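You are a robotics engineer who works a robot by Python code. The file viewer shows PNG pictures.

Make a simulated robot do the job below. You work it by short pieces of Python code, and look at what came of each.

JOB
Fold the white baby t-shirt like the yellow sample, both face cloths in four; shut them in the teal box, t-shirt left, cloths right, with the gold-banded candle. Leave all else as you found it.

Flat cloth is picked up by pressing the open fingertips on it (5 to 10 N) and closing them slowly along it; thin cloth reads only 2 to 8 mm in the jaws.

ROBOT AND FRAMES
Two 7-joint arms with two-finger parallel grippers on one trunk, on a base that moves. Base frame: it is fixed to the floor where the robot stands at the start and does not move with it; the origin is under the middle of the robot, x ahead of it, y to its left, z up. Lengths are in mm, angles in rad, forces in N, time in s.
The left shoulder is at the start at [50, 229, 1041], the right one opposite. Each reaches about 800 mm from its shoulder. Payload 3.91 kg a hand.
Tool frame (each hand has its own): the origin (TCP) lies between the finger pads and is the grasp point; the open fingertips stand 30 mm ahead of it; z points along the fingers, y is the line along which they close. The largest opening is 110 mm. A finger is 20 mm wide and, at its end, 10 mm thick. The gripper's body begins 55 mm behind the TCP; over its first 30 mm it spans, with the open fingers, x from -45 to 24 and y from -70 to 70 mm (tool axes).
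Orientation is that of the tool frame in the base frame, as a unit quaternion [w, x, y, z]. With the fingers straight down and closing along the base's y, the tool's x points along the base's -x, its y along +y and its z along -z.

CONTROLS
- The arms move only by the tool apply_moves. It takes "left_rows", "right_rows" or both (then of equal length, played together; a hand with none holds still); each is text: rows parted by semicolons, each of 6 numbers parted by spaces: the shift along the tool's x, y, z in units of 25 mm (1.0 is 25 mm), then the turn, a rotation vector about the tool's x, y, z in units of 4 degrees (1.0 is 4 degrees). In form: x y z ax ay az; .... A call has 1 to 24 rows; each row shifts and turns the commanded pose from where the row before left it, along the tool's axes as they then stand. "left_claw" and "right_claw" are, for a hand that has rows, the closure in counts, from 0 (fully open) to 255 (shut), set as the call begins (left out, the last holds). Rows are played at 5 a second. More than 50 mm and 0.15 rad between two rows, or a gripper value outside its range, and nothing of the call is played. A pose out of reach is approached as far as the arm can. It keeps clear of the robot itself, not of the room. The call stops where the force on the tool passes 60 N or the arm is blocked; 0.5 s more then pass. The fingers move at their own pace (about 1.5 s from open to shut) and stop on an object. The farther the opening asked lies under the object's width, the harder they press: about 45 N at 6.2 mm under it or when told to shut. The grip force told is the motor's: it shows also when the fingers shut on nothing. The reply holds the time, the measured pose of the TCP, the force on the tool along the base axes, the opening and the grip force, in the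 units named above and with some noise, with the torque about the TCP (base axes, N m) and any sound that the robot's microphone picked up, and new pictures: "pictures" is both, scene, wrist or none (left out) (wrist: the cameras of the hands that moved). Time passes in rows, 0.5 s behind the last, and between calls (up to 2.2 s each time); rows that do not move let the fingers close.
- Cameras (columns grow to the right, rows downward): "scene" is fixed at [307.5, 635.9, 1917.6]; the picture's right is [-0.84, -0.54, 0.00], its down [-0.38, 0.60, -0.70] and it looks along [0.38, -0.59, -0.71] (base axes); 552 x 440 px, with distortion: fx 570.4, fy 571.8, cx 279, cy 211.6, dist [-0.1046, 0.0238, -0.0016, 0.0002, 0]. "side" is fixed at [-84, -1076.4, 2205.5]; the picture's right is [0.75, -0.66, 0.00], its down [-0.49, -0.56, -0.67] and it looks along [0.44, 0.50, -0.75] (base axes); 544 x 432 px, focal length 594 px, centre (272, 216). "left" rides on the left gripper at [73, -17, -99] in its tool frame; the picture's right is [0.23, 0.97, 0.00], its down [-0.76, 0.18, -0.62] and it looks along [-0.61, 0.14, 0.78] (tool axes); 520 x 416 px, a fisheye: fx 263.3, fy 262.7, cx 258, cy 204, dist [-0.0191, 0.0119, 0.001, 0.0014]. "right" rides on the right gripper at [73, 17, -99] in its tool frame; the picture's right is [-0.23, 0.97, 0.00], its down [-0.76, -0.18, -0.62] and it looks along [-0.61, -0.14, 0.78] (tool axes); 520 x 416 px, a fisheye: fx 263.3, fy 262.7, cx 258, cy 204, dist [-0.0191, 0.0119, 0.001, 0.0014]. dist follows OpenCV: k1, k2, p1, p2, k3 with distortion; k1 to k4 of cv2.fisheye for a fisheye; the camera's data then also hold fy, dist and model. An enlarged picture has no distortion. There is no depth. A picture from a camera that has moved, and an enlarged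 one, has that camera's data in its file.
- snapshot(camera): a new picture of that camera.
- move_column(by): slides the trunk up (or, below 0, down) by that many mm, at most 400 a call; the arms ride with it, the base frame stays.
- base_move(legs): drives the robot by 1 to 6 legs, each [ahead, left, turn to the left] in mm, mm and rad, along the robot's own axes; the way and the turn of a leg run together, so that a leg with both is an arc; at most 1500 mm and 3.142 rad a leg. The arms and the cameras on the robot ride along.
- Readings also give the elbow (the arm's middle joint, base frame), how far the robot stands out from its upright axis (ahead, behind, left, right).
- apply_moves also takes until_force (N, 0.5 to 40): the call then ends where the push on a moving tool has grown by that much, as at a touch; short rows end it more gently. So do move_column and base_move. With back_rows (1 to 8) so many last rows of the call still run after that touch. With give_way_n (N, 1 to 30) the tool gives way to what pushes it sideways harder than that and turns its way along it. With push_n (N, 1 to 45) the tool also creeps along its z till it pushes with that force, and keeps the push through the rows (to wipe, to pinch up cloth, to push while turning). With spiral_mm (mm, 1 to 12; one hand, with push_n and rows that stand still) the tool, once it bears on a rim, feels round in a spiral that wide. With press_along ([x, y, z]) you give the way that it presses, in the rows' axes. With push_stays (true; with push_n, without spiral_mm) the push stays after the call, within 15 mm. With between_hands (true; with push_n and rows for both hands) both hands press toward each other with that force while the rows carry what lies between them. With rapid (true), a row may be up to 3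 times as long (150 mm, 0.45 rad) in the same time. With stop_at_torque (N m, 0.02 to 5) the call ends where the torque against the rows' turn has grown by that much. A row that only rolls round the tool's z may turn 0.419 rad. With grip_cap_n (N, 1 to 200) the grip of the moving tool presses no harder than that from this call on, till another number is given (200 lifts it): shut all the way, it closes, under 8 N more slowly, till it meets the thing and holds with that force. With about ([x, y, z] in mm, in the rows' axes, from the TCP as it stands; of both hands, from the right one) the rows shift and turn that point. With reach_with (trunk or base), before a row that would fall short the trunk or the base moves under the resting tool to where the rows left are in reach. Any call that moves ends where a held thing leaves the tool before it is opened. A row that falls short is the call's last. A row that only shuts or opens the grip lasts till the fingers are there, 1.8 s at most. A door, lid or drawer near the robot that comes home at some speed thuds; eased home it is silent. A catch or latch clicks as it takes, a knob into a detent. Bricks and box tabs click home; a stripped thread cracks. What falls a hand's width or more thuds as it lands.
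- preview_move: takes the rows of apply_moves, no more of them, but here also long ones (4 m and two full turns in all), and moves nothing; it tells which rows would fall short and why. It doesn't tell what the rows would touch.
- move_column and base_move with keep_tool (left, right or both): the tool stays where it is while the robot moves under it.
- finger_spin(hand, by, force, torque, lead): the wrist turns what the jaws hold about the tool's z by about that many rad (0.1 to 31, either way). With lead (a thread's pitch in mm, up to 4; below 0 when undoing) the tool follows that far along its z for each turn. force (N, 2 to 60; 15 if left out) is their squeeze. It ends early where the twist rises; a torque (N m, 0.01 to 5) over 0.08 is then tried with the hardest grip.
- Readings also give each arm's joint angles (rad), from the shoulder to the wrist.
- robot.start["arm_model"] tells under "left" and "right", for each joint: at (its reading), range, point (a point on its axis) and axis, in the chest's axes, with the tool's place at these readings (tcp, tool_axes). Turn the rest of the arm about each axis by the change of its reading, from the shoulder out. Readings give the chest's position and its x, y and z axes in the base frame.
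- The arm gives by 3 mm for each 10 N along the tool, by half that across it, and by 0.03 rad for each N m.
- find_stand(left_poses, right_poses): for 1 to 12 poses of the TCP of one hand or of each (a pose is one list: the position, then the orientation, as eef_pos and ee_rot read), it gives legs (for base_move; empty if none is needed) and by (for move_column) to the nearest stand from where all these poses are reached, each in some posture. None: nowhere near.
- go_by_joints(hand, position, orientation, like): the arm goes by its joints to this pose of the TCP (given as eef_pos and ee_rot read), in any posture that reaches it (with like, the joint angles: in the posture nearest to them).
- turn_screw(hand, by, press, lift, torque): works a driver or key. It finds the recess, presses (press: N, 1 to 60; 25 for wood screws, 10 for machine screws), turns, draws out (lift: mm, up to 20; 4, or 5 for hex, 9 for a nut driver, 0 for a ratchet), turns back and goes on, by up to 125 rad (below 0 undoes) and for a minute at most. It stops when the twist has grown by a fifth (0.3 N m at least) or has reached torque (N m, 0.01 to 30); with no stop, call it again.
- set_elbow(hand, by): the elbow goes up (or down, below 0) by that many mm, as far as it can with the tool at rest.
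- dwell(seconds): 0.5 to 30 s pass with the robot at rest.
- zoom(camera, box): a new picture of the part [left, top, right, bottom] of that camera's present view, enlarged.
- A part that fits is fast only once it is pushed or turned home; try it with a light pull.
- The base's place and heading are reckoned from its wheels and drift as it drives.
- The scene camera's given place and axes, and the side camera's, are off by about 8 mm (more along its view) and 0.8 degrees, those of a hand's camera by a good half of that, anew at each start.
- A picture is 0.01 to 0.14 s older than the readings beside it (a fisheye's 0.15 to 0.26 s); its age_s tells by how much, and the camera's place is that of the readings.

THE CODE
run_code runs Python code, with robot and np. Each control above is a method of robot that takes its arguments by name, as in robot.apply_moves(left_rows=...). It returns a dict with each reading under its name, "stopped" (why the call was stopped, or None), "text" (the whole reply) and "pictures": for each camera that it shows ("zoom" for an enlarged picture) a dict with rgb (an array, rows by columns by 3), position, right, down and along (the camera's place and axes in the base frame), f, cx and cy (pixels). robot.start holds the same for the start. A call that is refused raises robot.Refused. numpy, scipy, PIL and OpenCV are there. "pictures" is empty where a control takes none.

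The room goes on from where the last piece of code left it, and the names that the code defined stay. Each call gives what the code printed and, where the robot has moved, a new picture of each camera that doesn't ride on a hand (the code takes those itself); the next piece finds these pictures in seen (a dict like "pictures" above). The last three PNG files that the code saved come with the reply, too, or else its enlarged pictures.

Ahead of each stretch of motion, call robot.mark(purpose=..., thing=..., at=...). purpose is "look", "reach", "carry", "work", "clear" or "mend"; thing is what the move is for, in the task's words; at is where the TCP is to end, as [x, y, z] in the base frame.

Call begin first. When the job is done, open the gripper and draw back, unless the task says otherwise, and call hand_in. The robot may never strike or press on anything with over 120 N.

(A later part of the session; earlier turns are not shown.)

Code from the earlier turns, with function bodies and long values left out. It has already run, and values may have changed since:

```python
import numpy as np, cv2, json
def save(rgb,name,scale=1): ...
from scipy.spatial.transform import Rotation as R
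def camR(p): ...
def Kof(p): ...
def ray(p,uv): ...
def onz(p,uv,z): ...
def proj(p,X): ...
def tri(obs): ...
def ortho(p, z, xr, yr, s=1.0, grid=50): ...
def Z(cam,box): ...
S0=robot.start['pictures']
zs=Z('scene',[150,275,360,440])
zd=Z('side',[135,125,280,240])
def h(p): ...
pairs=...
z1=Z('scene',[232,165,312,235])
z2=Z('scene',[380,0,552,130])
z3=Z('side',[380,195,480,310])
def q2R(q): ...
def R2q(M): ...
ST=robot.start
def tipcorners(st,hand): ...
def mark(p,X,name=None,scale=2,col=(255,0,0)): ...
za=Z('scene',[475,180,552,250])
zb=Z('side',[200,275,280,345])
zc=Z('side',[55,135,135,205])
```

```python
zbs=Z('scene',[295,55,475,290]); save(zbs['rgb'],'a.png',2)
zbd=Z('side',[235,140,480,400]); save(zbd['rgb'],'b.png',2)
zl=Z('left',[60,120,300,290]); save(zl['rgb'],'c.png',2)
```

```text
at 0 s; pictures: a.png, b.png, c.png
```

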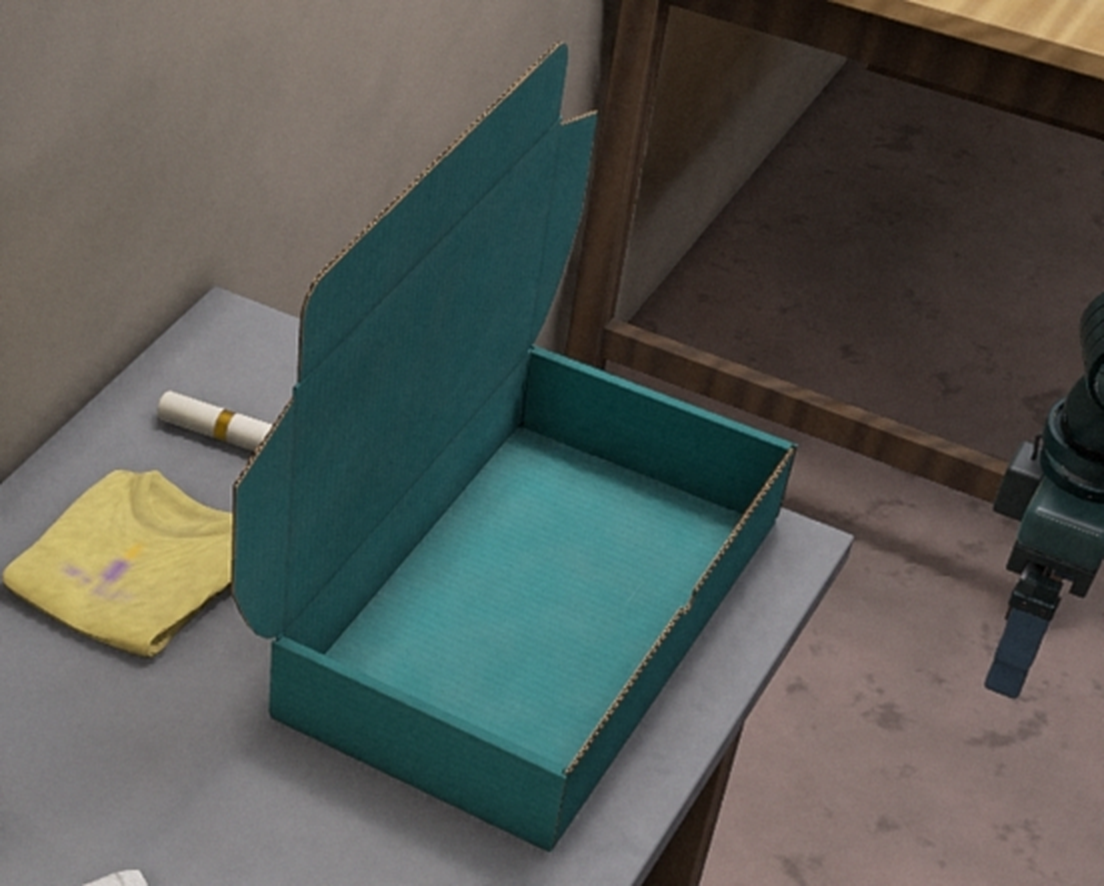

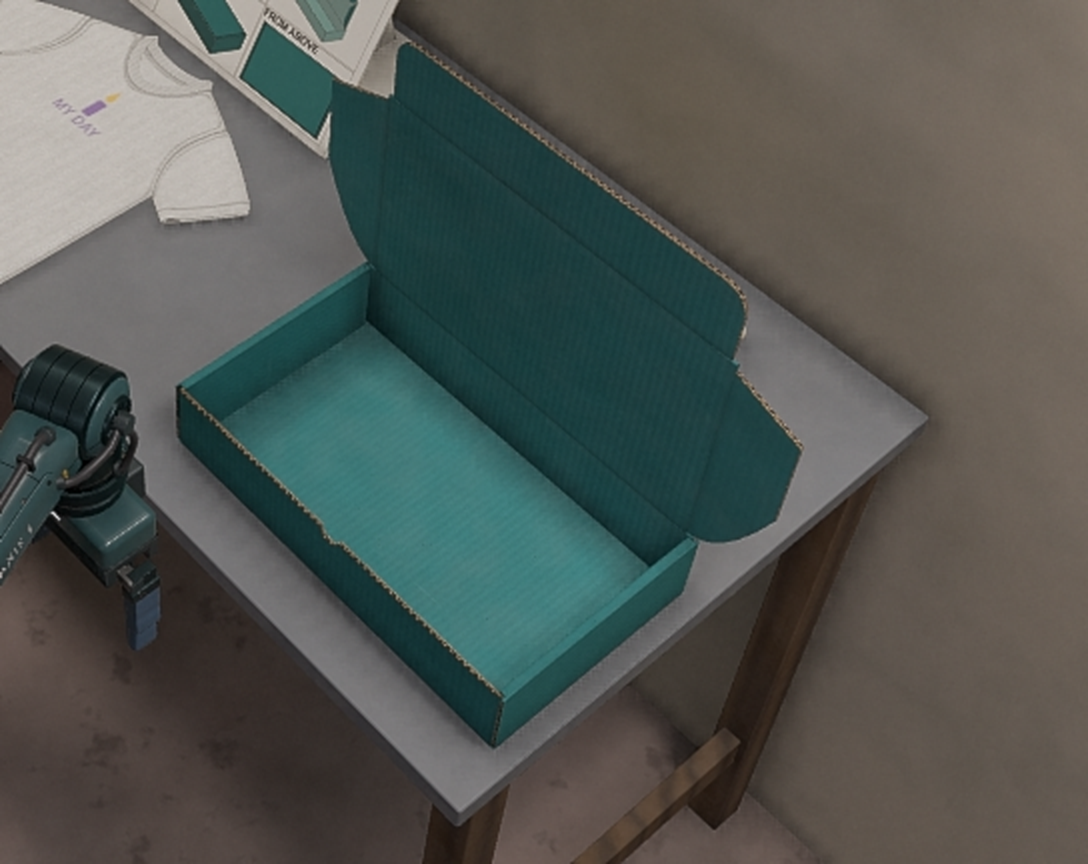

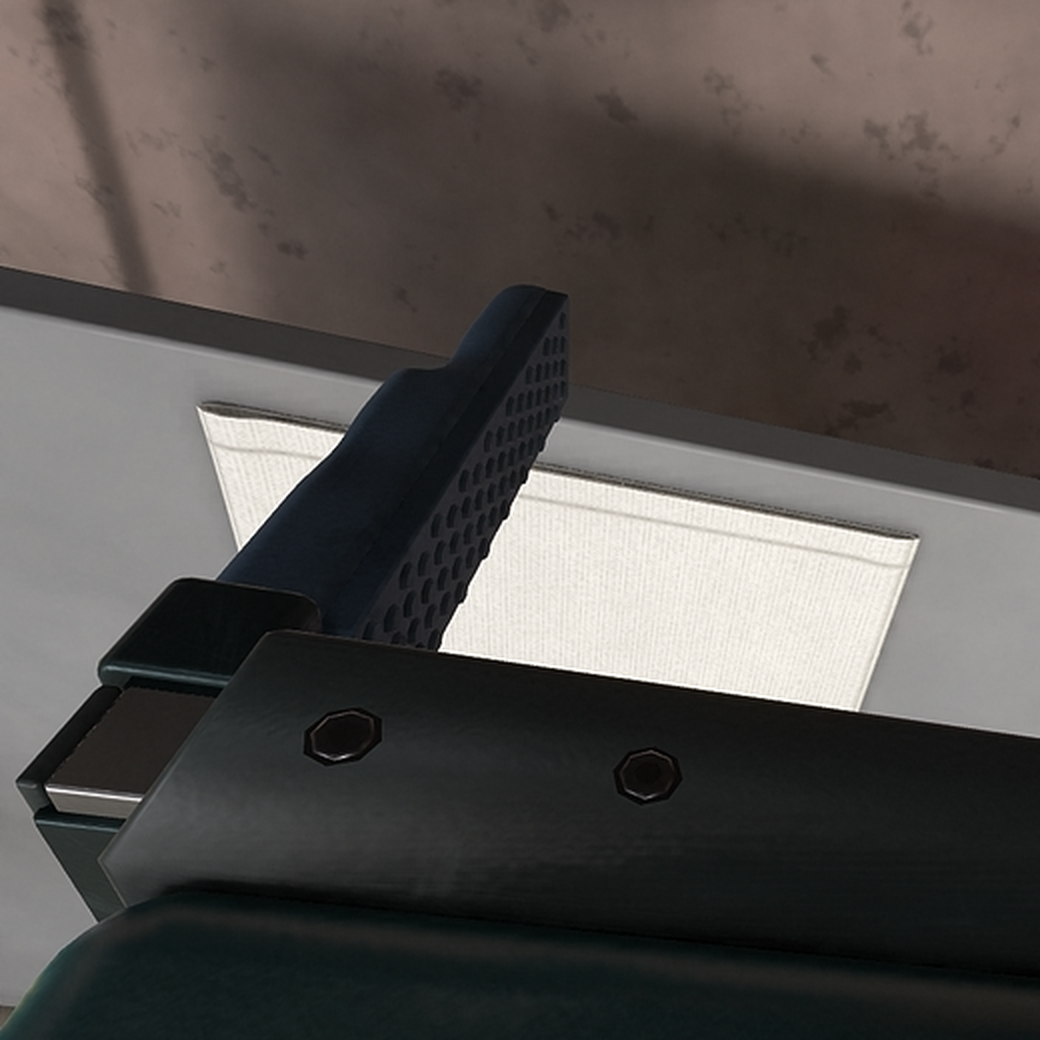

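```python
from scipy.optimize import least_squares
CAL={c:np.zeros(6) for c in('scene','side','left','right')}   # in the camera's own axes: rot (rad), shift (mm)
def fix(p,cam,cal=None):
    c=CAL[cam] if cal is None else cal
    M=camR(p); M2=R.from_rotvec(c[:3]).as_matrix()@M
    q=dict(p); q['right'],q['down'],q['along']=M2; q['position']=np.array(p['position'],float)+M.T@c[3:]
    return q
zcl=Z('side',[85,60,225,180]); zcard_s=Z('scene',[30,160,250,400]); zcard_d=Z('side',[205,40,340,195])
def slim(p): return {k:v for k,v in p.items() if k!='rgb'}
OBS=[]  # (point name, cam, pic, uv)
def ob(n,cam,p,uv): OBS.append((n,cam,slim(p),np.array(uv,float)))
for i,(a,b) in enumerate(pairs): ob('sh%d'%i,'scene',zs,h(a)); ob('sh%d'%i,'side',zd,h(b))
ob('sh0','left',zl,h((197,406))); ob('sh10','left',zl,h((920,538))); ob('sh10','side',zd,h((58,433)))
for n,a,b in [('tFR',(853,537),(458,815)),('tBR',(216,287),(928,418)),('bFLb',(551,850),(178,436)),('bFLt',(565,773),(179,386)),('bFRt',(796,446),(503,698)),('notch',(689,605),(333,540)),('flL',(236,485),(333,80)),('flR',(597,112),(802,446)),('bBLt',(273,641),(366,263)),('bFRb',(776,521),(494,745))]:
    ob(n,'scene',zbs,h(a)); ob(n,'side',zbd,h(b))
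ob('bBLb','scene',zbs,h((270,716))); ob('bBLt','scene',zbs,h((273,641)))
for n,a,b in [('cTL',(99,237),(195,29)),('cTR',(357,26),(431,188)),('cBL',(250,429),(112,240)),('cBR',(459,203),(325,409))]:
    ob(n,'scene',zcard_s,a); ob(n,'side',zcard_d,b)
ob('tFL','left',S0['left'],h((972,487))); ob('tFL','side',S0['side'],(66,110))
ob('pFR','left',S0['left'],h((697,464))); ob('pFR','side',zc,h((880,319)))
KNOWN={}
tr=tipcorners(ST,'right'); tl=tipcorners(ST,'left')
KNOWN['k0']=(tr[1]+tr[2])/2; ob('k0','scene',za,h((425,738)))
KNOWN['k1']=(tr[5]+tr[6])/2; ob('k1','side',zb,h((519,728)))
KNOWN['k2']=(tl[5]+tl[6])/2; ob('k2','side',zc,h((784,681)))
KNOWN['k3']=tl[0]; ob('k3','side',zc,h((495,438)))
ZT=None
def bundle(zt_known=None,verbose=True):
    names=sorted(set(o[0] for o in OBS)); cams=['scene','side','left','right']
    X0=[]
    for n in names:
        oo=[(fix(o[2],o[1]),o[3]) for o in OBS if o[0]==n]
        X0.append(KNOWN[n] if n in KNOWN else tri(oo)[0] if len(set(tuple(np.round(o[0]['position'])) for o in oo))>1 else onz(oo[0][0],oo[0][1],785))
    x0=np.r_[np.concatenate([CAL[c] for c in cams]),785,np.ravel(X0)]
    def res(x,rep=False):
        cal={c:x[6*i:6*i+6] for i,c in enumerate(cams)}; zt=x[24]; X=dict(zip(names,x[25:].reshape(-1,3))); r=[]
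        for n,c,p,uv in OBS:
            q=fix(p,c,cal[c]); d=ray(q,uv)[0]; v=X[n]-q['position']; e=v-d*(v@d); r+=list(e/(0.8 if c in('scene','side') else 1.5))
            if rep and np.linalg.norm(e)>1.5: print(n,c,np.round(e,1))
        for c in cams:
            s=(0.010,[6,6,12]) if c in('scene','side') else (0.005,[3,3,5])
            r+=list(cal[c][:3]/s[0])+list(cal[c][3:]/np.array(s[1]))
        for n in names:
            if n in KNOWN: r+=list((X[n]-KNOWN[n])/2.5)
            if n.startswith('sh'): r.append((X[n][2]-zt-4)/1.5)
            if n.startswith('t') or n in('bFLb','bFRb','bBLb'): r.append((X[n][2]-zt)/0.7)
            if n in('cBL','cBR','pFR'): r.append((X[n][2]-zt-2)/1.5)
        for a,b in(('bFLb','bFLt'),('bFRb','bFRt'),('bBLb','bBLt')): r+=list((X[a][:2]-X[b][:2])/1.5)
        r.append((X['cTL'][2]-X['cTR'][2])/1); r.append((X['bFLt'][2]-X['bFRt'][2])/1)
        if zt_known: r.append((zt-zt_known)/1.5)
        return np.array(r)
    s=least_squares(res,x0,loss='soft_l1',x_scale='jac')
    for i,c in enumerate(cams): CAL[c]=s.x[6*i:6*i+6]
    X=dict(zip(names,s.x[25:].reshape(-1,3)))
    if verbose:
        res(s.x,True); print('zt',s.x[24])
        for c in cams: print(c,np.round(np.degrees(CAL[c][:3]),2),np.round(CAL[c][3:],1))
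        for n in names: print(n,np.round(X[n],1), np.round(X[n]-KNOWN[n],1) if n in KNOWN else '')
    return s.x[24],X
ZT,PX=bundle()
```

```text
sh10 left [-0.2 -1.7 -0.5]
tFR scene [-1.9 -0.7  0.4]
tFR side [1.4 0.5 0.8]
bFLb side [-0.2 -1.9 -1.1]
bBLt side [ 2.  -0.5  1. ]
cTR scene [ 1.5 -0.5  1.7]
cBR scene [ 3.  -0.1  1.7]
cBR side [-1.7  0.4 -1. ]
tFL left [ 2.1 -0.   1.6]
pFR left [-6.1  2.7 -3.3]
zt 782.4598271919327
scene [-1.13  0.67 -0.21] [-1.   9.4 -2.3]
side [-0.16 -0.83  0.08] [-0.8  2.   5.8]
left [-0.04 -0.06 -1.01] [ 0.1 -1.7 -4.1]
right [0. 0. 0.] [ 0.  0. -0.]
bBLb [ 797.6 -258.8  782.6] 
bBLt [ 797. -258.  861.] 
bFLb [ 574.8 -252.8  784.3] 
bFLt [ 575.1 -254.7  861.7] 
bFRb [ 566.6 -647.   784. ] 
bFRt [ 565.9 -647.1  861.8] 
cBL [914.4 336.  786. ] 
cBR [911.7 -79.6 783.9] 
cTL [1063.8  332.9 1046. ] 
cTR [1058.   -84.7 1044.9] 
flL [ 796.6 -201.8 1047.3] 
flR [ 785.3 -709.1 1049.4] 
k0 [ 352.1 -356.8  973.2] [ 1.1 -0.6  0.7]
k1 [ 352.9 -486.   972.1] [0.8 0.2 0.4]
k2 [403.  154.8 930.1] [-0.8 -0.1 -0.4]
k3 [393.9 275.  930. ] [0.6 0.1 0.3]
notch [ 570.5 -453.2  852.4] 
pFR [555.1 399.3 786.1] 
sh0 [ 5.444e+02 -5.000e-01  7.866e+02] 
sh1 [730.7 -42.4 786.4] 
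sh10 [548.8 263.8 785.6] 
sh2 [800.5 -90.4 785.9] 
sh3 [746.5  -9.  784.7] 
sh4 [751.8 262.4 785.4] 
sh5 [737.1 296.9 786.8] 
sh6 [808.7 340.8 785.9] 
sh7 [900.2 169.2 785.7] 
sh8 [898.3  77.2 785.7] 
sh9 [815.5 125.5 786.9] 
tBR [1100.4 -679.8  782.3] 
tFL [547.7 785.6 782.4] 
tFR [ 507.5 -667.2  780.5]
at 0 s; pictures: 020_zoom.png, 021_zoom.png, 022_zoom.png
```

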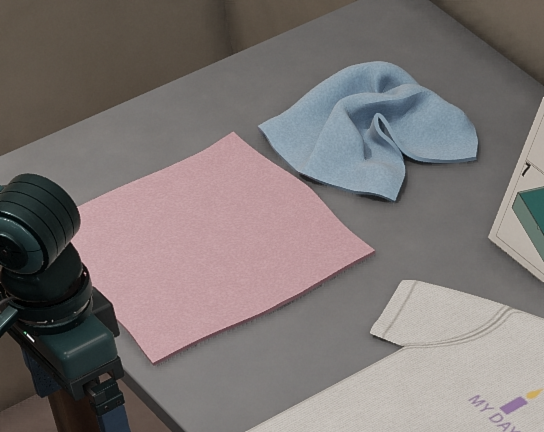

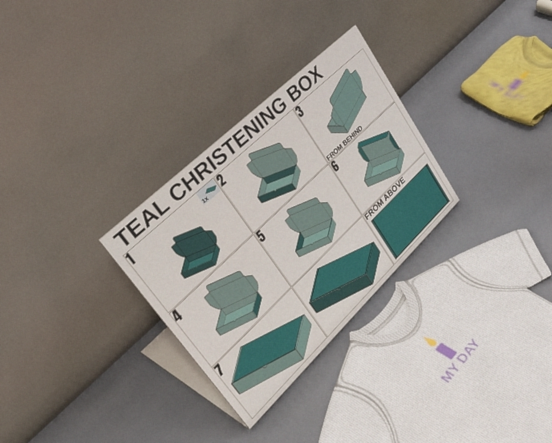

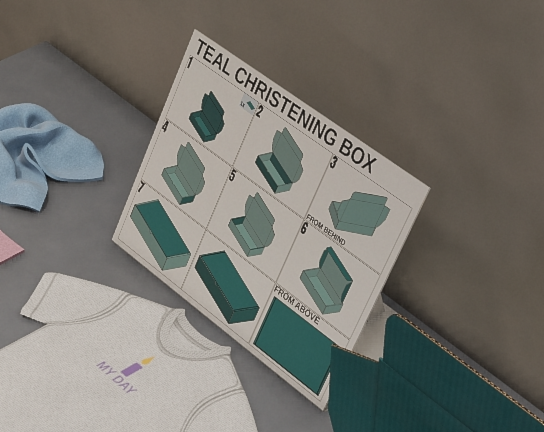

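```python
OBS=[o for o in OBS if o[0] not in('pFR','tFL')]
CAL['left'][:]=0
ZT,PX=bundle(verbose=False); print(ZT,{k:np.round(PX[k],1).tolist() for k in('sh0','sh10','sh7','sh8','tFR','tBR','bFLb','bFRb','cBL','cBR')})
print({c:np.round(np.r_[np.degrees(CAL[c][:3]),CAL[c][3:]],2).tolist() for c in CAL})
def ZC(cam,X,pad=6):
    # calibrated enlarged picture round the points X
    base=fix(S0[cam],cam) if cam in('scene','side') else fix(robot.snapshot(camera=cam)['pictures'][cam],cam)
    uv=proj(base,X); H,W=base['rgb'].shape[:2]
    b=[max(0,uv[:,0].min()-pad),max(0,uv[:,1].min()-pad),min(W,uv[:,0].max()+pad),min(H,uv[:,1].max()+pad)]
    return fix(Z(cam,[int(round(v)) for v in b]),cam)
def boxpts(xr,yr,zr): return [[x,y,z] for x in xr for y in yr for z in zr]
def top(cam,xr,yr,z=None,s=2.0,name=None,grid=50):
    z=ZT+4 if z is None else z
    p=ZC(cam,boxpts(xr,yr,[z]),0); im=ortho(p,z,xr,yr,s,grid)
    if name: save(im,name)
    return im
top('side',(500,950),(-130,380),name='a.png');
top('scene',(840,1110),(-600,-200),z=ZT+18,s=2.5,name='b.png');
top('side',(520,1110),(330,820),s=1.6,name='c.png');
```

```text
782.802265277076 {'sh0': [544.5, -0.2, 787.1], 'sh10': [548.1, 263.2, 786.4], 'sh7': [900.3, 169.6, 786.0], 'sh8': [898.3, 77.5, 786.1], 'tFR': [507.4, -667.3, 780.7], 'tBR': [1100.5, -679.9, 782.7], 'bFLb': [574.8, -252.7, 784.6], 'bFRb': [566.5, -647.1, 784.2], 'cBL': [914.4, 336.5, 786.4], 'cBR': [911.7, -79.3, 784.3]}
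{'scene': [-1.13, 0.66, -0.21, -1.47, 9.41, -3.08], 'side': [-0.18, -0.82, 0.07, -0.39, 2.3, 4.86], 'left': [-0.09, 0.06, -0.25, -0.89, -2.73, -0.73], 'right': [-0.0, 0.0, 0.0, 0.0, -0.0, 0.0]}
at 0 s; pictures: a.png, b.png, c.png
```

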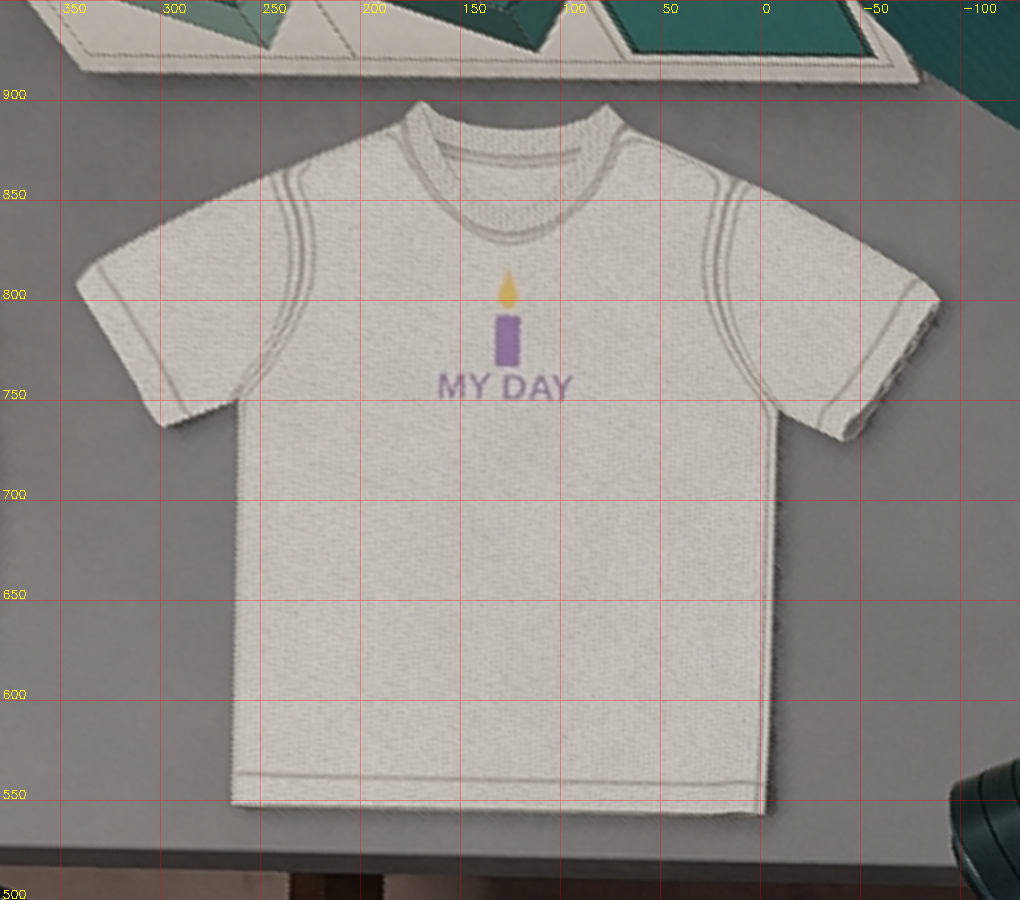

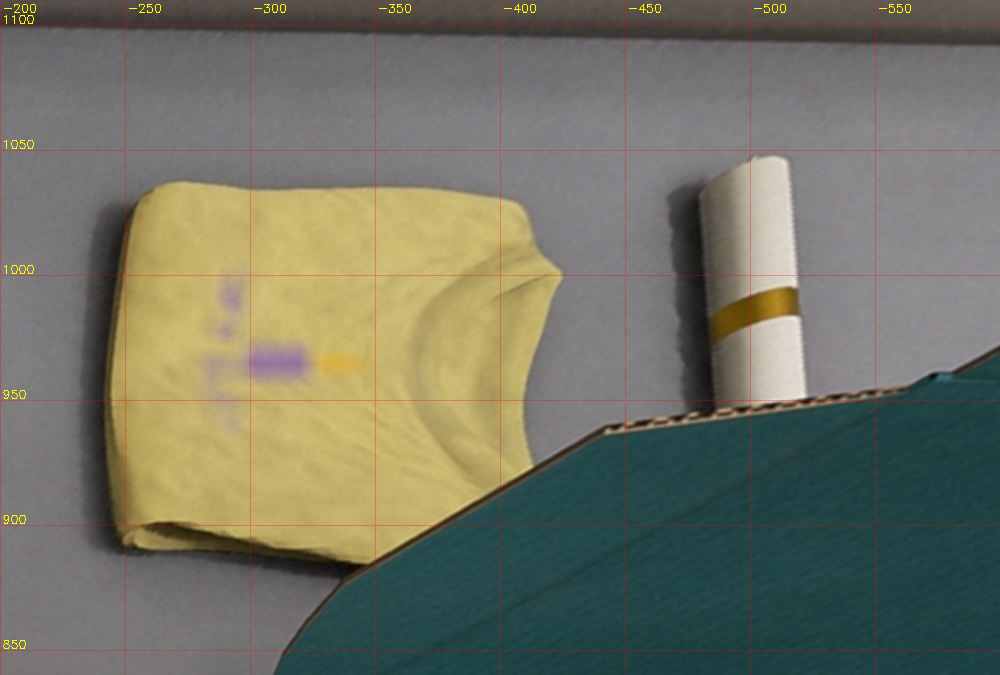

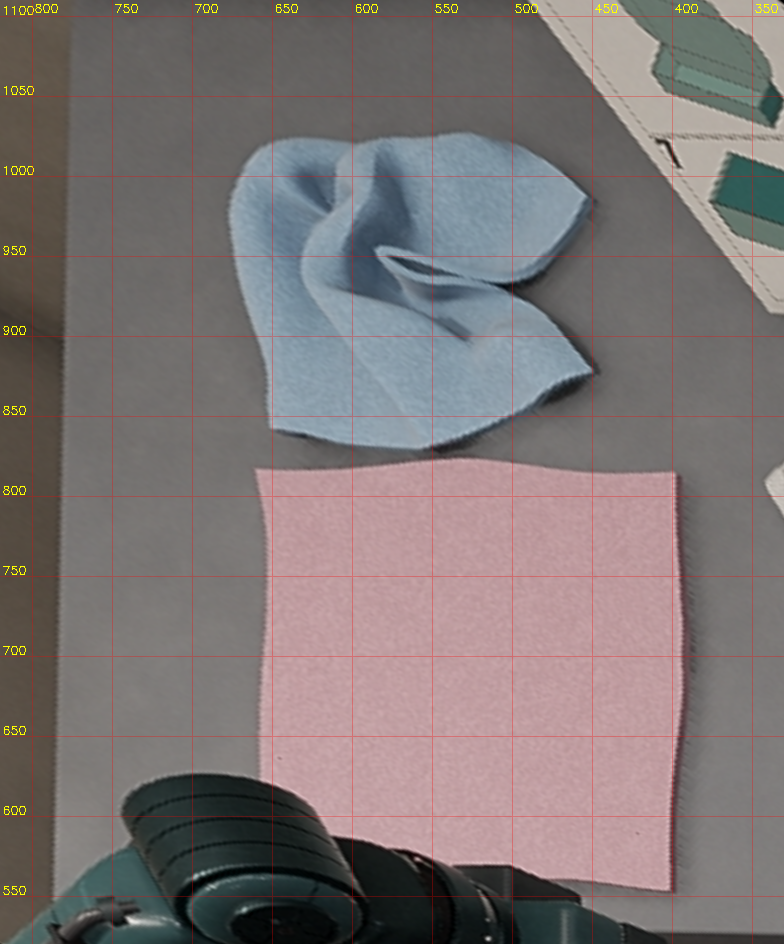

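```python
zr=fix(Z('side',[0,150,250,432]),'side')
pts=[[x,y,z] for z in(783,) for x in(0,100,200,300) for y in(0,)]+[[x,0,1041] for x in(0,100,200)]+[[x,0,200] for x in(0,100,200,300)]+[[50,-229,1041]]
mark(zr,pts,'a.png',col=(255,255,0))
AM=ST['arm_model']
def fk(hand,q,full=False):
    m=AM[hand]; Rm=np.eye(3); t=np.zeros(3); pts=[]; axs=[]
    for i in range(7):
        p=np.array(m['point'][i]);a=np.array(m['axis'][i]);a=a/np.linalg.norm(a)
        pts.append(Rm@p+t); axs.append(Rm@a)
        Ri=R.from_rotvec(a*(q[i]-m['at'][i])).as_matrix()
        t=t+Rm@(p-Ri@p); Rm=Rm@Ri
    P=Rm@np.array(m['tcp'])+t; T=np.array(m['tool_axes']).T; U,_,Vt=np.linalg.svd(T); M=Rm@(U@Vt)
    return (P,M,np.array(pts),np.array(axs)) if full else (P,M)
print(fk('left',ST['left_joint angles']),fk('right',ST['right_joint angles']))
print(robot.find_stand(left_poses=[[870,195,813,0,0,1,0]],right_poses=[[565,200,813,0,0,1,0]])['text'])
print(robot.preview_move(left_rows='-16 0 5 0 0 0')['text'])
```

```text
(array([403.38972973, 219.70646587, -81.01216405]), array([[-0.99998669, -0.00328421,  0.00397792],
       [-0.00331403,  0.99996628, -0.0075131 ],
       [-0.00395311, -0.00752618, -0.99996386]])) (array([ 351.25512317, -421.07543257,  -39.24331089]), array([[-0.99996387, -0.00790578, -0.00312467],
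       [-0.00792778,  0.99994343,  0.00709121],
       [ 0.00306843,  0.00711572, -0.99996998]]))
legs: [[375.0, 75.0, 0.0]]
by: 0.0
left hand would fall short: row 1 (row 1: the arm is stretched; short by 149.0 mm and 0.0 rad; no clear posture reaches the last pose from here; it does with the base 200.0 mm ahead and 0.0 to the left; with reach_with the robot looks for a place from which the rows are in reach)
at 0 s; pictures: scene, side, a.png
```

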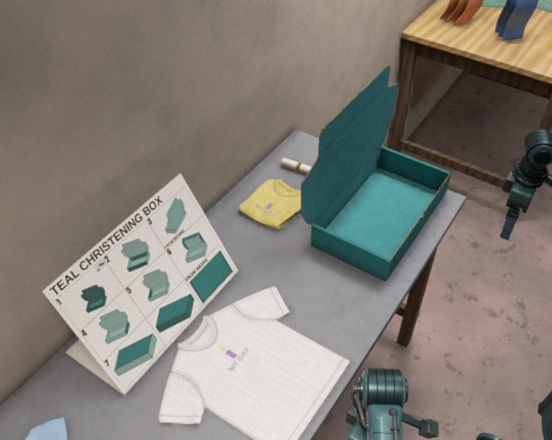

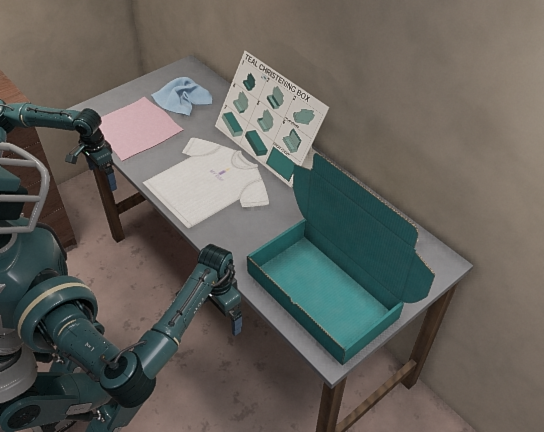

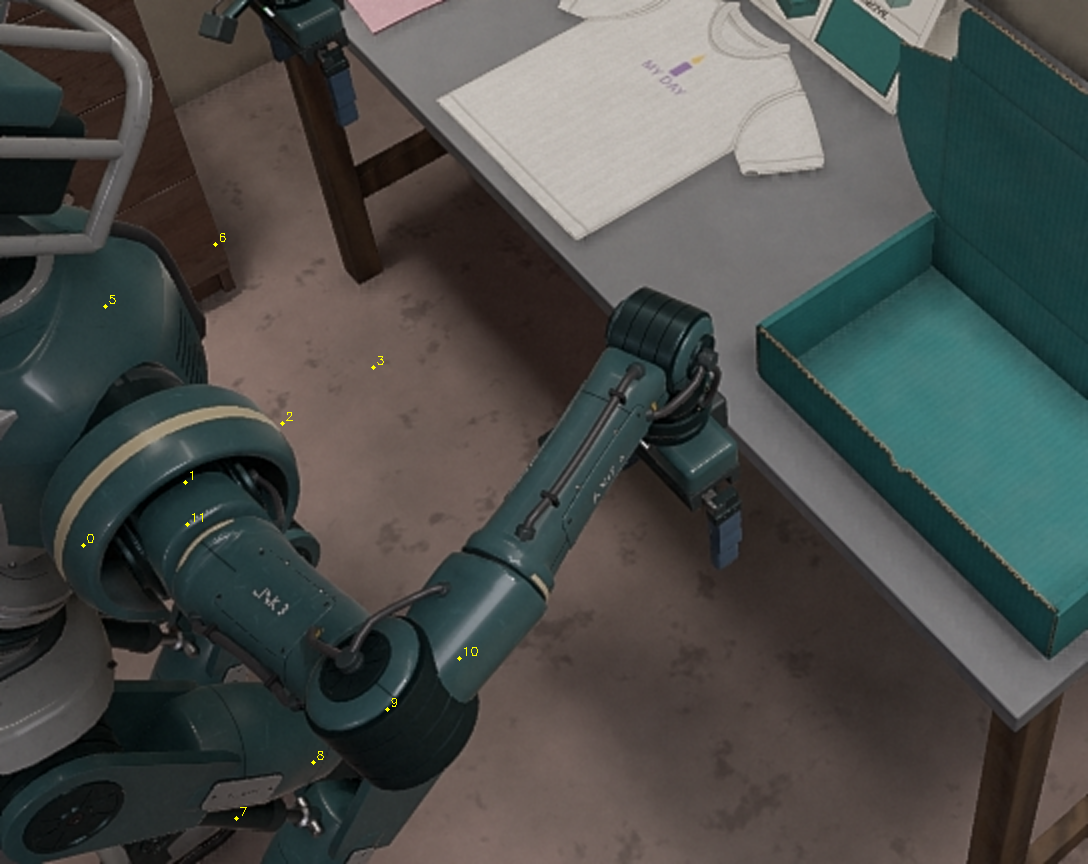

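```python
sL=fix(S0['left'],'left'); sR=fix(S0['right'],'right'); sS=fix(S0['scene'],'scene'); sD=fix(S0['side'],'side')
print('dresser floor corner',onz(sL,h((795,200)),0), onz(sL,h((868,5)),0), onz(zr,h((232,287)),0))
print('left wall floor',onz(sL,h((890,285)),0),onz(sL,h((815,420)),0),onz(fix(zc,'side'),h((80,622)),0),onz(fix(zc,'side'),h((470,425)),0))
print('table legs',onz(sL,h((725,243)),0),onz(sL,h((135,137)),0),onz(sR,h((445,202)),0),onz(sR,h((978,155)),0))
print('wood table legs',onz(sR,h((125,262)),0),onz(sR,h((222,437)),0))
print('wood corner',tri([(sR,h((140,658))),(fix(z2,'scene'),(105/1.5,190/1.5))]))
print('back wall floor',onz(fix(z2,'scene'),(390/1.5,365/1.5),0),onz(fix(z2,'scene'),(150/1.5,660/1.5),0))
print('candle end',tri([(fix(zbs,'scene'),h((165,405))),(fix(z3,'side'),(338/1.5,255/1.5))]))
for zz in (900,1000,1100): print('dresser top',zz,onz(sD,(2,74),zz),onz(sD,(55,170),zz))
zz=fix(Z('side',[0,40,130,270]),'side'); save(zz['rgb'],'a.png',2)
```

```text
dresser floor corner [433.81951166 852.16568319   0.        ] [-61.49881232 853.98675746   0.        ] [430.40334647 870.24056566   0.        ]
left wall floor [ 527.97163801 1236.44354327    0.        ] [ 990.32794243 1252.64067461    0.        ] [ 554.73535077 1280.40382967    0.        ] [ 739.43917133 1278.98038704    0.        ]
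table legs [587.73933035 729.22228176   0.        ] [ 573.20846601 -645.40392317    0.        ] [ 543.6267219  -617.63468042    0.        ] [567.70408664 780.38485238   0.        ]
wood table legs [  403.02093021 -1502.50137229     0.        ] [ 1029.39857036 -1520.54232209     0.        ]
wood corner (array([ 1109.32169379, -1551.50294308,   745.33930978]), [16.1, 16.1])
back wall floor [ 1073.07038309 -2731.56921081     0.        ] [ 1083.41262393 -1911.72661125     0.        ]
candle end (array([1046.79862084, -509.57451556,  788.83615475]), [0.2, 0.2])
dresser top 900 [422.27897845 980.51394659 900.        ] [321.20180901 383.51735506 900.        ]
dresser top 1000 [ 383.39982427  822.44001056 1000.        ] [ 290.09574083  271.35394338 1000.        ]
dresser top 1100 [ 344.5206701   664.36607453 1100.        ] [ 258.98967266  159.19053171 1100.        ]
at 0 s; pictures: a.png
```

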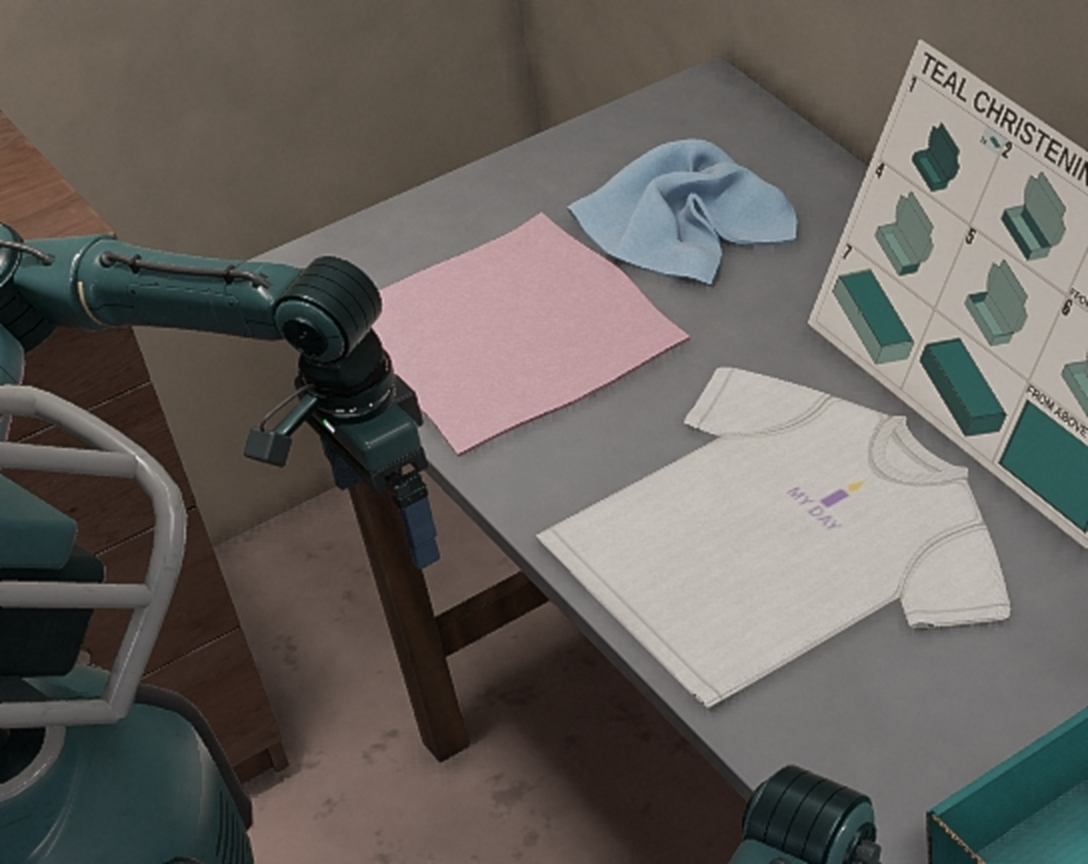

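```python
from scipy.spatial.transform import Slerp, RotationSpline
from scipy.interpolate import CubicSpline, PchipInterpolator
D=np.diag([-1.,1,-1])   # fingers down, closing along y
def Rz(d): return R.from_euler('z',d,degrees=True).as_matrix()
def Rx(d): return R.from_euler('x',d,degrees=True).as_matrix()
def Ry(d): return R.from_euler('y',d,degrees=True).as_matrix()
def tip2tcp(T,M): return np.array(T,float)-30*M[:,2]
def TP(T,M): return (tip2tcp(T,M),M)     # pose from fingertip point
OFF={'left':np.zeros(3),'right':np.zeros(3)}   # true = told + OFF
def cur(hand): return np.array(ST[hand+'_eef_pos'],float)+OFF[hand],q2R(ST[hand+'_ee_rot'])
def curtip(hand):
    P,M=cur(hand); return P+30*M[:,2]
def claw(w): return int(round(np.clip(255*(1-w/110.),0,255)))
def dense(poses,ts,n,ease=True):
    P=np.array([p for p,_ in poses]); Rs=R.from_matrix([m for _,m in poses])
    u=np.linspace(0,1,n+1)
    if ease and n>=4: u=0.45*u+0.55*(3*u**2-2*u**3)
    tt=np.clip(ts[0]+u*(ts[-1]-ts[0]),ts[0],ts[-1])
    Ms=Slerp(ts,Rs)(tt).as_matrix()
    T=P+30*np.array([m[:,2] for _,m in poses])
    Tn=PchipInterpolator(ts,T)(tt)
    return [(t-30*m[:,2],m) for t,m in zip(Tn,Ms)]
def torows(seq):
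    out=[]
    for (p0,m0),(p1,m1) in zip(seq[:-1],seq[1:]):
        out.append(np.r_[m0.T@(p1-p0)/25,np.degrees(R.from_matrix(m0.T@m1).as_rotvec())/4])
    return np.array(out)
def rtxt(rows): return '; '.join(' '.join('%.4f'%v for v in r) for r in rows)
def plan(left=None,right=None,v=36.,w=0.11,n=None,ease=True,start=None):
    W={hd:[(start[hd] if start else cur(hd))]+list(x) for hd,x in(('left',left),('right',right)) if x is not None}
    def segs(ps): return np.array([max(np.linalg.norm(b[0]-a[0])/v,R.from_matrix(a[1].T@b[1]).magnitude()/w,1e-3) for a,b in zip(ps[:-1],ps[1:])])
    S={hd:segs(ps) for hd,ps in W.items()}
    if len(S)==2 and len(S['left'])==len(S['right']): S['left']=S['right']=np.maximum(S['left'],S['right'])
    N=n or max(1,int(np.ceil(max(s.sum() for s in S.values()))))
    while True:
        seq={hd:dense(W[hd],np.r_[0,np.cumsum(S[hd])],N,ease) for hd in W}
        rows={hd:torows(seq[hd]) for hd in W}
        if all(np.linalg.norm(r[:,:3],axis=1).max()<1.96 and np.linalg.norm(r[:,3:],axis=1).max()<2.1 for r in rows.values()): break
        N+=1
    return seq,rows
def show(r):
    s='t %.1f stop=%s'%(r['t'],r['stopped'])
    for hd in('left','right'):
        M=q2R(r[hd+'_ee_rot']); T=np.array(r[hd+'_eef_pos'])+OFF[hd]+30*M[:,2]
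        s+='\n %s tip %s z%s y%s F %s w %.1f g %.0f elb %s q %s'%(hd[0],np.round(T,1),np.round(M[:,2],2),np.round(M[:,1],2),r[hd+'_wrist_force'],r[hd+'_gripper_width'],r[hd+'_finger_force'],np.round(r[hd+'_elbow']),np.round(r[hd+'_joint angles'],2))
    s+='\n base %s chest %s'%(r['robot x, y, heading'],r['chest position'])
    known=('left_','right_','t:','trunk travel','robot x','stands out','chest ')
    ex=[l for l in r['text'].split('\n') if l.strip() and not l.startswith(known)]
    print(s+('\n '+' | '.join(ex) if ex else ''))
def upd(r,quiet=False):
    global ST
    ST=r
    if not quiet: show(r)
    return r
def preview(**k):
    seq,rows=plan(**k); N=len(next(iter(rows.values())))
    if N>24:
        idx=np.unique(np.round(np.linspace(0,N,25)).astype(int)); rows={hd:torows([seq[hd][i] for i in idx]) for hd in seq}
    t=robot.preview_move(**{hd+'_rows':rtxt(r) for hd,r in rows.items()})['text']; print(N,'rows:',t); return t
def go(left=None,right=None,lw=None,rw=None,v=36.,w=0.11,n=None,ease=True,hold=0,quiet=False,**kw):
    seq,rows=plan(left,right,v,w,n,ease)
    if hold: rows={hd:np.r_[r,np.zeros((hold,6))] for hd,r in rows.items()}
    N=len(next(iter(rows.values()))); parts=np.array_split(np.arange(N),int(np.ceil(N/24)))
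    for i,ix in enumerate(parts):
        a={hd+'_rows':rtxt(r[ix]) for hd,r in rows.items()}
        if i==0:
            if lw is not None: a['left_claw']=claw(lw)
            if rw is not None: a['right_claw']=claw(rw)
        r=robot.apply_moves(**a,**kw); upd(r,quiet or i<len(parts)-1 and not r['stopped'])
        if r['stopped']: break
    return r
def still(hands,n=3,lw=None,rw=None,quiet=False,**kw):
    a={hd+'_rows':rtxt(np.zeros((n,6))) for hd in hands}
    if lw is not None: a['left_claw']=claw(lw)
    if rw is not None: a['right_claw']=claw(rw)
    return upd(robot.apply_moves(**a,**kw),quiet)
def ik(hand,P,M,q0,base,cz=1041.,it=80):
    Rb=Rz(np.degrees(base[2])); p=Rb.T@(P-np.array([base[0],base[1],cz])); m=Rb.T@M
    q=np.array(q0,float); lo,hi=np.array(AM[hand]['range']).T
    for _ in range(it):
        pp,mm,pts,ax=fk(hand,q,True)
        e=np.r_[(p-pp)/300,R.from_matrix(m@mm.T).as_rotvec()]
        J=np.r_[np.cross(ax,pp-pts).T/300,ax.T]
        if np.linalg.norm(e)<2e-4: break
        wgt=np.clip(np.minimum(q-lo,hi-q)/0.35,0.03,1)
        dq=wgt*(J.T@np.linalg.solve((J*wgt)@J.T+1e-3*np.eye(6),e)); dq*=min(1,0.3/np.abs(dq).max())
        q=np.clip(q+dq,lo+.02,hi-.02)
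    pp,mm,pts,ax=fk(hand,q,True)
    return q,np.linalg.norm(p-pp),R.from_matrix(m@mm.T).magnitude(),pts@Rb.T+np.array([base[0],base[1],cz])
def sim(hand,poses,base,q0=None,cz=1041.,pr=True):
    q=np.array(ST[hand+'_joint angles'] if q0 is None else q0); lo,hi=np.array(AM[hand]['range']).T
    p,m=fk(hand,q); Rb=Rz(np.degrees(base[2])); prev=(Rb@p+np.array([base[0],base[1],cz]),Rb@m)
    for ps in poses:
        worst=0
        for P,M in dense([prev,ps],np.array([0,1.]),8,False)[1:]:
            q,e,er,pts=ik(hand,P,M,q,base,cz); worst=max(worst,e)
        prev=ps
        if pr: print(hand[0],np.round(ps[0]+30*ps[1][:,2]),'err %.0f/%.0f %.2f'%(e,worst,er),'margin %.2f(j%d)'%(np.minimum(q-lo,hi-q).min(),np.minimum(q-lo,hi-q).argmin()),'elb',np.round(pts[3]),'wr',np.round(pts[5]),np.round(q,2))
    return q
ZT=783.
B=(290,125,0)
Ml=Rx(-40)@D; Mr=Rx(40)@D; print(Ml[:,2])
ql=sim('left',[TP([858,197,ZT],D),TP([858,90,ZT+145],Ml),TP([858,185,ZT+8],Ml),TP([858,230,ZT+80],Ml),TP([700,200,ZT+100],D),TP([560,60,ZT],D),TP([560,170,ZT+135],Mr),TP([560,70,ZT+8],Mr)],B)
qr=sim('right',[TP([560,203,ZT],D),TP([560,95,ZT+145],Ml),TP([560,190,ZT+8],Ml),TP([560,230,ZT+80],Ml),TP([650,-50,ZT+100],D),TP([858,53,ZT],D),TP([858,165,ZT+135],Mr),TP([858,65,ZT+8],Mr)],B)
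```

```text
[ 0.         -0.64278761 -0.76604444]
l [858. 197. 783.] err 0/0 0.00 margin 0.56(j5) elb [ 646.  407. 1037.] wr [ 858.  197. 1003.] [ 1.57  0.24 -1.7   1.09  1.63 -1.45  0.85]
l [858.  90. 928.] err 0/0 0.00 margin 0.72(j1) elb [ 641.  431. 1040.] wr [ 858.  231. 1097.] [ 1.55  0.31 -1.34  1.14  1.94 -1.26  0.78]
l [858. 185. 791.] err 0/0 0.00 margin 0.86(j5) elb [608. 494. 971.] wr [858. 326. 960.] [ 1.3   0.53 -1.36  1.21  1.92 -1.15  0.52]
l [858. 230. 863.] err 0/0 0.00 margin 0.72(j5) elb [ 599.  521. 1003.] wr [ 858.  371. 1032.] [ 1.41  0.63 -1.32  1.25  1.98 -1.29  0.54]
l [700. 200. 883.] err 0/0 0.00 margin 0.39(j5) elb [ 616.  488. 1087.] wr [ 700.  200. 1103.] [ 1.74  0.51 -1.56  1.86  1.73 -1.61  1.35]
l [560.  60. 783.] err 0/0 0.00 margin 0.43(j1) elb [ 651.  344. 1043.] wr [ 560.   60. 1003.] [ 1.58  0.03 -1.71  1.98  1.53 -1.44  1.95]
l [560. 170. 918.] err 0/0 0.00 margin 0.04(j5) elb [ 623.  313. 1161.] wr [ 560.   29. 1087.] [ 1.98 -0.07 -1.72  1.87  2.12 -1.97  1.87]
l [560.  70. 791.] err 8/8 0.02 margin 0.02(j1) elb [ 621.  221. 1034.] wr [569. -66. 959.] [ 1.56 -0.38 -1.83  1.44  1.78 -1.99  1.86]
r [560. 203. 783.] err 196/196 0.59 margin 0.02(j0) elb [ 584. -262. 1149.] wr [ 629.   28. 1085.] [-1.13  2.55  1.27  2.17  1.64 -1.13  2.07]
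r [560.  95. 928.] err 155/187 0.66 margin 0.02(j0) elb [ 583. -262. 1153.] wr [ 653.   31. 1158.] [-1.13  2.55  1.48  2.01  2.17 -1.93  2.02]
r [560. 190. 791.] err 271/271 0.97 margin 0.02(j0) elb [ 584. -262. 1149.] wr [ 688.   17. 1107.] [-1.13  2.55  1.28  1.95  1.99 -1.63  2.15]
r [560. 230. 863.] err 286/286 1.00 margin 0.02(j0) elb [ 584. -262. 1152.] wr [ 700.   16. 1153.] [-1.13  2.55  1.4   1.87  2.13 -1.74  2.14]
r [650. -50. 883.] err 0/245 0.00 margin 0.04(j0) elb [ 537. -327. 1131.] wr [ 650.  -50. 1103.] [-1.12  2.28  1.28  2.17  1.85 -1.46  1.25]
r [858.  53. 783.] err 180/180 0.39 margin 0.02(j0) elb [ 585. -264. 1144.] wr [ 844. -118. 1096.] [-1.13  2.55  1.    1.32  1.99 -1.15  0.89]
r [858. 165. 918.] err 146/172 0.28 margin 0.02(j0) elb [ 585. -263. 1147.] wr [ 845. -112. 1138.] [-1.13  2.55  1.14  1.27  2.57 -0.91  0.56]
r [858.  65. 791.] err 127/138 0.23 margin 0.02(j0) elb [ 585. -266. 1141.] wr [ 848. -150. 1050.] [-1.13  2.55  0.82  1.3   2.84 -0.78  0.11]
at 0 s; pictures: none, as the robot has not moved
```

```python
B=(295,230,0)
rng=np.random.default_rng(0)
lo,hi=np.array(AM['right']['range']).T
P,M=TP([560,203,ZT+110],D)
for q0 in ([1.7,0.3,1.6,2,1.5,-1.5,1.5],[1.7,0.3,1.6,2,-1.5,1.5,1.5],[1.7,0.3,1.6,2,1.5,1.5,-1.5],[1.7,0.3,-1.6,2,1.5,-1.5,1.5],[1.7,0.3,1.6,2,-1.5,-1.5,-1.5],[1.2,0.3,-1.2,2,1.5,-1.5,1.5]):
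    q,e,er,pts=ik('right',P,M,q0,B,it=200); print(np.round(q,2),round(e,1),round(er,2),np.round(pts[3]))
print(fk('right',[0,0,0,0,0,0,0],True)[2], fk('left',[0,0,0,0,0,0,0],True)[2])
preview(right=[TP([265,-27,ZT+110],D)])
preview(left=[TP([563,-33,ZT+130],D)])
```

```text
[ 2.95 -0.38  2.55  2.48  2.84 -1.58 -0.52] 366.5 1.12 [ 418.  106. 1324.]
[ 2.95 -0.38  2.55  2.49  1.22  1.06  2.55] 220.4 0.97 [ 418.  106. 1324.]
[ 1.45  0.28 -1.2   2.23 -1.45  1.9  -1.19] 0.0 0.0 [ 647.  -67. 1013.]
[ 1.76  0.35 -1.45  2.23  1.82 -1.6   1.9 ] 0.0 0.0 [ 637.  -87. 1098.]
[ 0.79 -0.38 -0.36  1.74 -2.37 -1.99 -1.3 ] 259.1 1.58 [560. 123. 853.]
[ 1.48  0.29 -1.22  2.23  1.7  -1.88  1.95] 0.0 0.0 [ 647.  -69. 1019.]
[[  50.         -164.6           0.        ]
 [  50.         -229.            0.        ]
 [  50.00668724 -228.99080034  -93.04074307]
 [  69.95093082 -228.98306956 -309.97925299]
 [  49.93555512 -228.99350516 -406.03233533]
 [  49.90920096 -229.01745999 -610.03370477]
 [  49.84906679 -229.01701218 -665.0348537 ]] [[  50.          164.6           0.        ]
 [  50.          229.            0.        ]
 [  50.01428546  228.98835819  -93.06669469]
 [  69.9750591   228.95017132 -310.0341486 ]
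 [  49.97487657  228.98574676 -406.03337481]
 [  49.9991899   228.99477199 -610.10733035]
 [  49.94131509  229.00194314 -665.10848123]]
12 rows: right hand would fall short: row 10, 11, 12 (row 10: joint 1, 2 at its end (1 is at the shoulder); short by 11.0 mm and 0.0 rad; another posture of the arm reaches the last pose; with reach_with the robot looks for a place from which the rows are in reach)
9 rows: every row is in reach
at 0 s; pictures: scene, side
```

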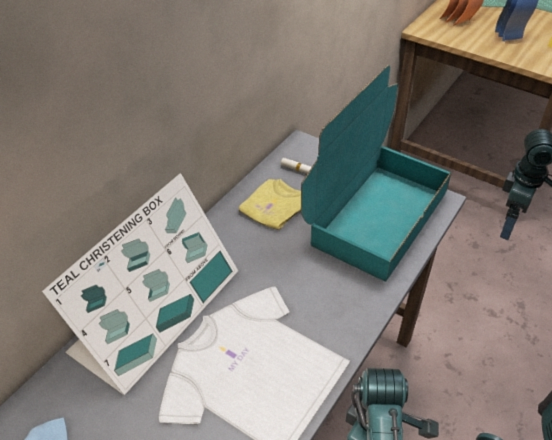

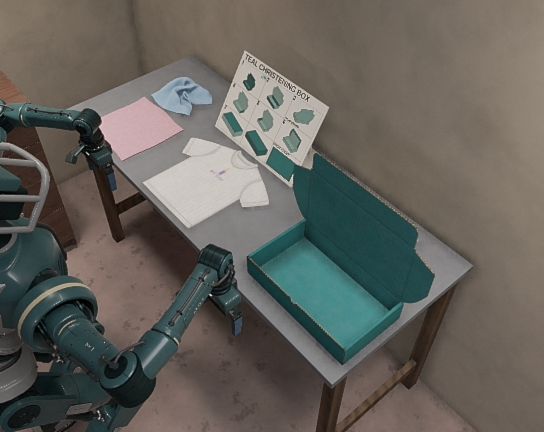

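```python
QN=[1.76,0.35,-1.45,2.23,1.82,-1.6,1.9]
def best(hand,ps,base,cz=1041.,seeds=None):
    lo,hi=np.array(AM[hand]['range']).T; bb=(-9,None,None)
    for j0 in (0.9,1.3,1.7,2.1,2.5):
        q,e,er,pts=ik(hand,ps[0],ps[1],[j0,0.4,-1.5,1.7,1.8,-1.4,1.0],base,cz,it=150)
        m=np.minimum(q-lo,hi-q).min() if e<1.5 and er<0.02 else -e/100
        if m>bb[0]: bb=(m,q,pts)
    return bb
for B in [(295,230,0),(295,270,0),(280,250,-0.15)]:
  for t in (25,35):
    Ml=Rx(-t)@D
    print(B,t,[ (hd,round(best(hd,ps,B)[0],2),np.round(best(hd,ps,B)[2][3]).tolist()) for hd,ps in [('right',TP([560,95,ZT+145],Ml)),('right',TP([560,190,ZT+8],Ml)),('right',TP([560,220,ZT+60],Ml)),('left',TP([858,197,ZT],D)),('left',TP([858,90,ZT+145],Ml))]])
```

```text
(295, 230, 0) 25 [('right', np.float64(0.26), [573.0, -95.0, 1229.0]), ('right', np.float64(0.38), [643.0, 27.0, 1124.0]), ('right', np.float64(0.33), [631.0, 43.0, 1155.0]), ('left', np.float64(0.32), [652.0, 415.0, 1023.0]), ('left', np.float64(0.25), [644.0, 391.0, 1090.0])]
(295, 230, 0) 35 [('right', np.float64(0.3), [581.0, -50.0, 1236.0]), ('right', np.float64(0.25), [638.0, 67.0, 1119.0]), ('right', np.float64(0.2), [625.0, 81.0, 1150.0]), ('left', np.float64(0.32), [652.0, 415.0, 1023.0]), ('left', np.float64(0.38), [652.0, 434.0, 1083.0])]
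(295, 270, 0) 25 [('right', np.float64(0.17), [559.0, -99.0, 1218.0]), ('right', np.float64(0.37), [629.0, 50.0, 1167.0]), ('right', np.float64(0.43), [633.0, 45.0, 1157.0]), ('left', np.float64(0.15), [639.0, 403.0, 1015.0]), ('left', np.float64(-0.03), [622.0, 365.0, 1087.0])]
(295, 270, 0) 35 [('right', np.float64(0.22), [573.0, -54.0, 1229.0]), ('right', np.float64(0.37), [644.0, 70.0, 1122.0]), ('right', np.float64(0.32), [631.0, 85.0, 1154.0]), ('left', np.float64(0.15), [639.0, 403.0, 1015.0]), ('left', np.float64(0.23), [644.0, 426.0, 1080.0])]
(280, 250, -0.15) 25 [('right', np.float64(0.37), [520.0, -94.0, 1225.0]), ('right', np.float64(0.33), [602.0, 1.0, 1085.0]), ('right', np.float64(0.27), [596.0, 24.0, 1117.0]), ('left', np.float64(0.5), [672.0, 432.0, 1023.0]), ('left', np.float64(0.42), [665.0, 410.0, 1091.0])]
(280, 250, -0.15) 35 [('right', np.float64(0.29), [531.0, -51.0, 1232.0]), ('right', np.float64(0.22), [602.0, 40.0, 1082.0]), ('right', np.float64(0.16), [593.0, 62.0, 1116.0]), ('left', np.float64(0.5), [672.0, 432.0, 1023.0]), ('left', np.float64(0.55), [671.0, 450.0, 1086.0])]
at 0 s; pictures: none, as the robot has not moved
```

```python
B0=ST['robot x, y, heading']; B0=(B0[0],B0[1],B0[2])
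P,M=TP([262,-35,ZT+120],D)
qg,e,er,pts=ik('right',P,M,[1.85,0.35,-1.5,2.23,1.82,-1.6,1.9],B0); print(np.round(qg,2),e,np.round(pts[3]))
qs=np.array(ST['right_joint angles'])
for u in np.linspace(0,1,9):
    p,m,pts,_=fk('right',qs+(qg-qs)*u,True); print(np.round(p+[0,0,1041]),np.round(pts[3]+[0,0,1041]),np.round(m[:,2],2))
```

```text
[ 1.82  0.4  -1.47  2.26  1.87 -1.58  1.88] 0.0008873795256188049 [ 334. -327. 1115.]
[ 351. -421. 1002.] [  68. -517. 1157.] [-0.    0.01 -1.  ]
[ 343. -411.  966.] [  57. -534. 1098.] [ 0.02  0.18 -0.98]
[ 348. -370.  938.] [  72. -539. 1041.] [ 0.02  0.34 -0.94]
[ 359. -307.  924.] [ 110. -531.  997.] [-0.01  0.46 -0.89]
[ 363. -232.  927.] [ 165. -510.  973.] [-0.07  0.52 -0.85]
[ 351. -157.  939.] [ 225. -477.  976.] [-0.13  0.49 -0.86]
[324. -95. 949.] [ 279. -435. 1004.] [-0.16  0.39 -0.91]
[290. -54. 947.] [ 318. -386. 1053.] [-0.12  0.22 -0.97]
[263. -39. 933.] [ 334. -331. 1115.] [ 0.  0. -1.]
at 0 s; pictures: none, as the robot has not moved
```

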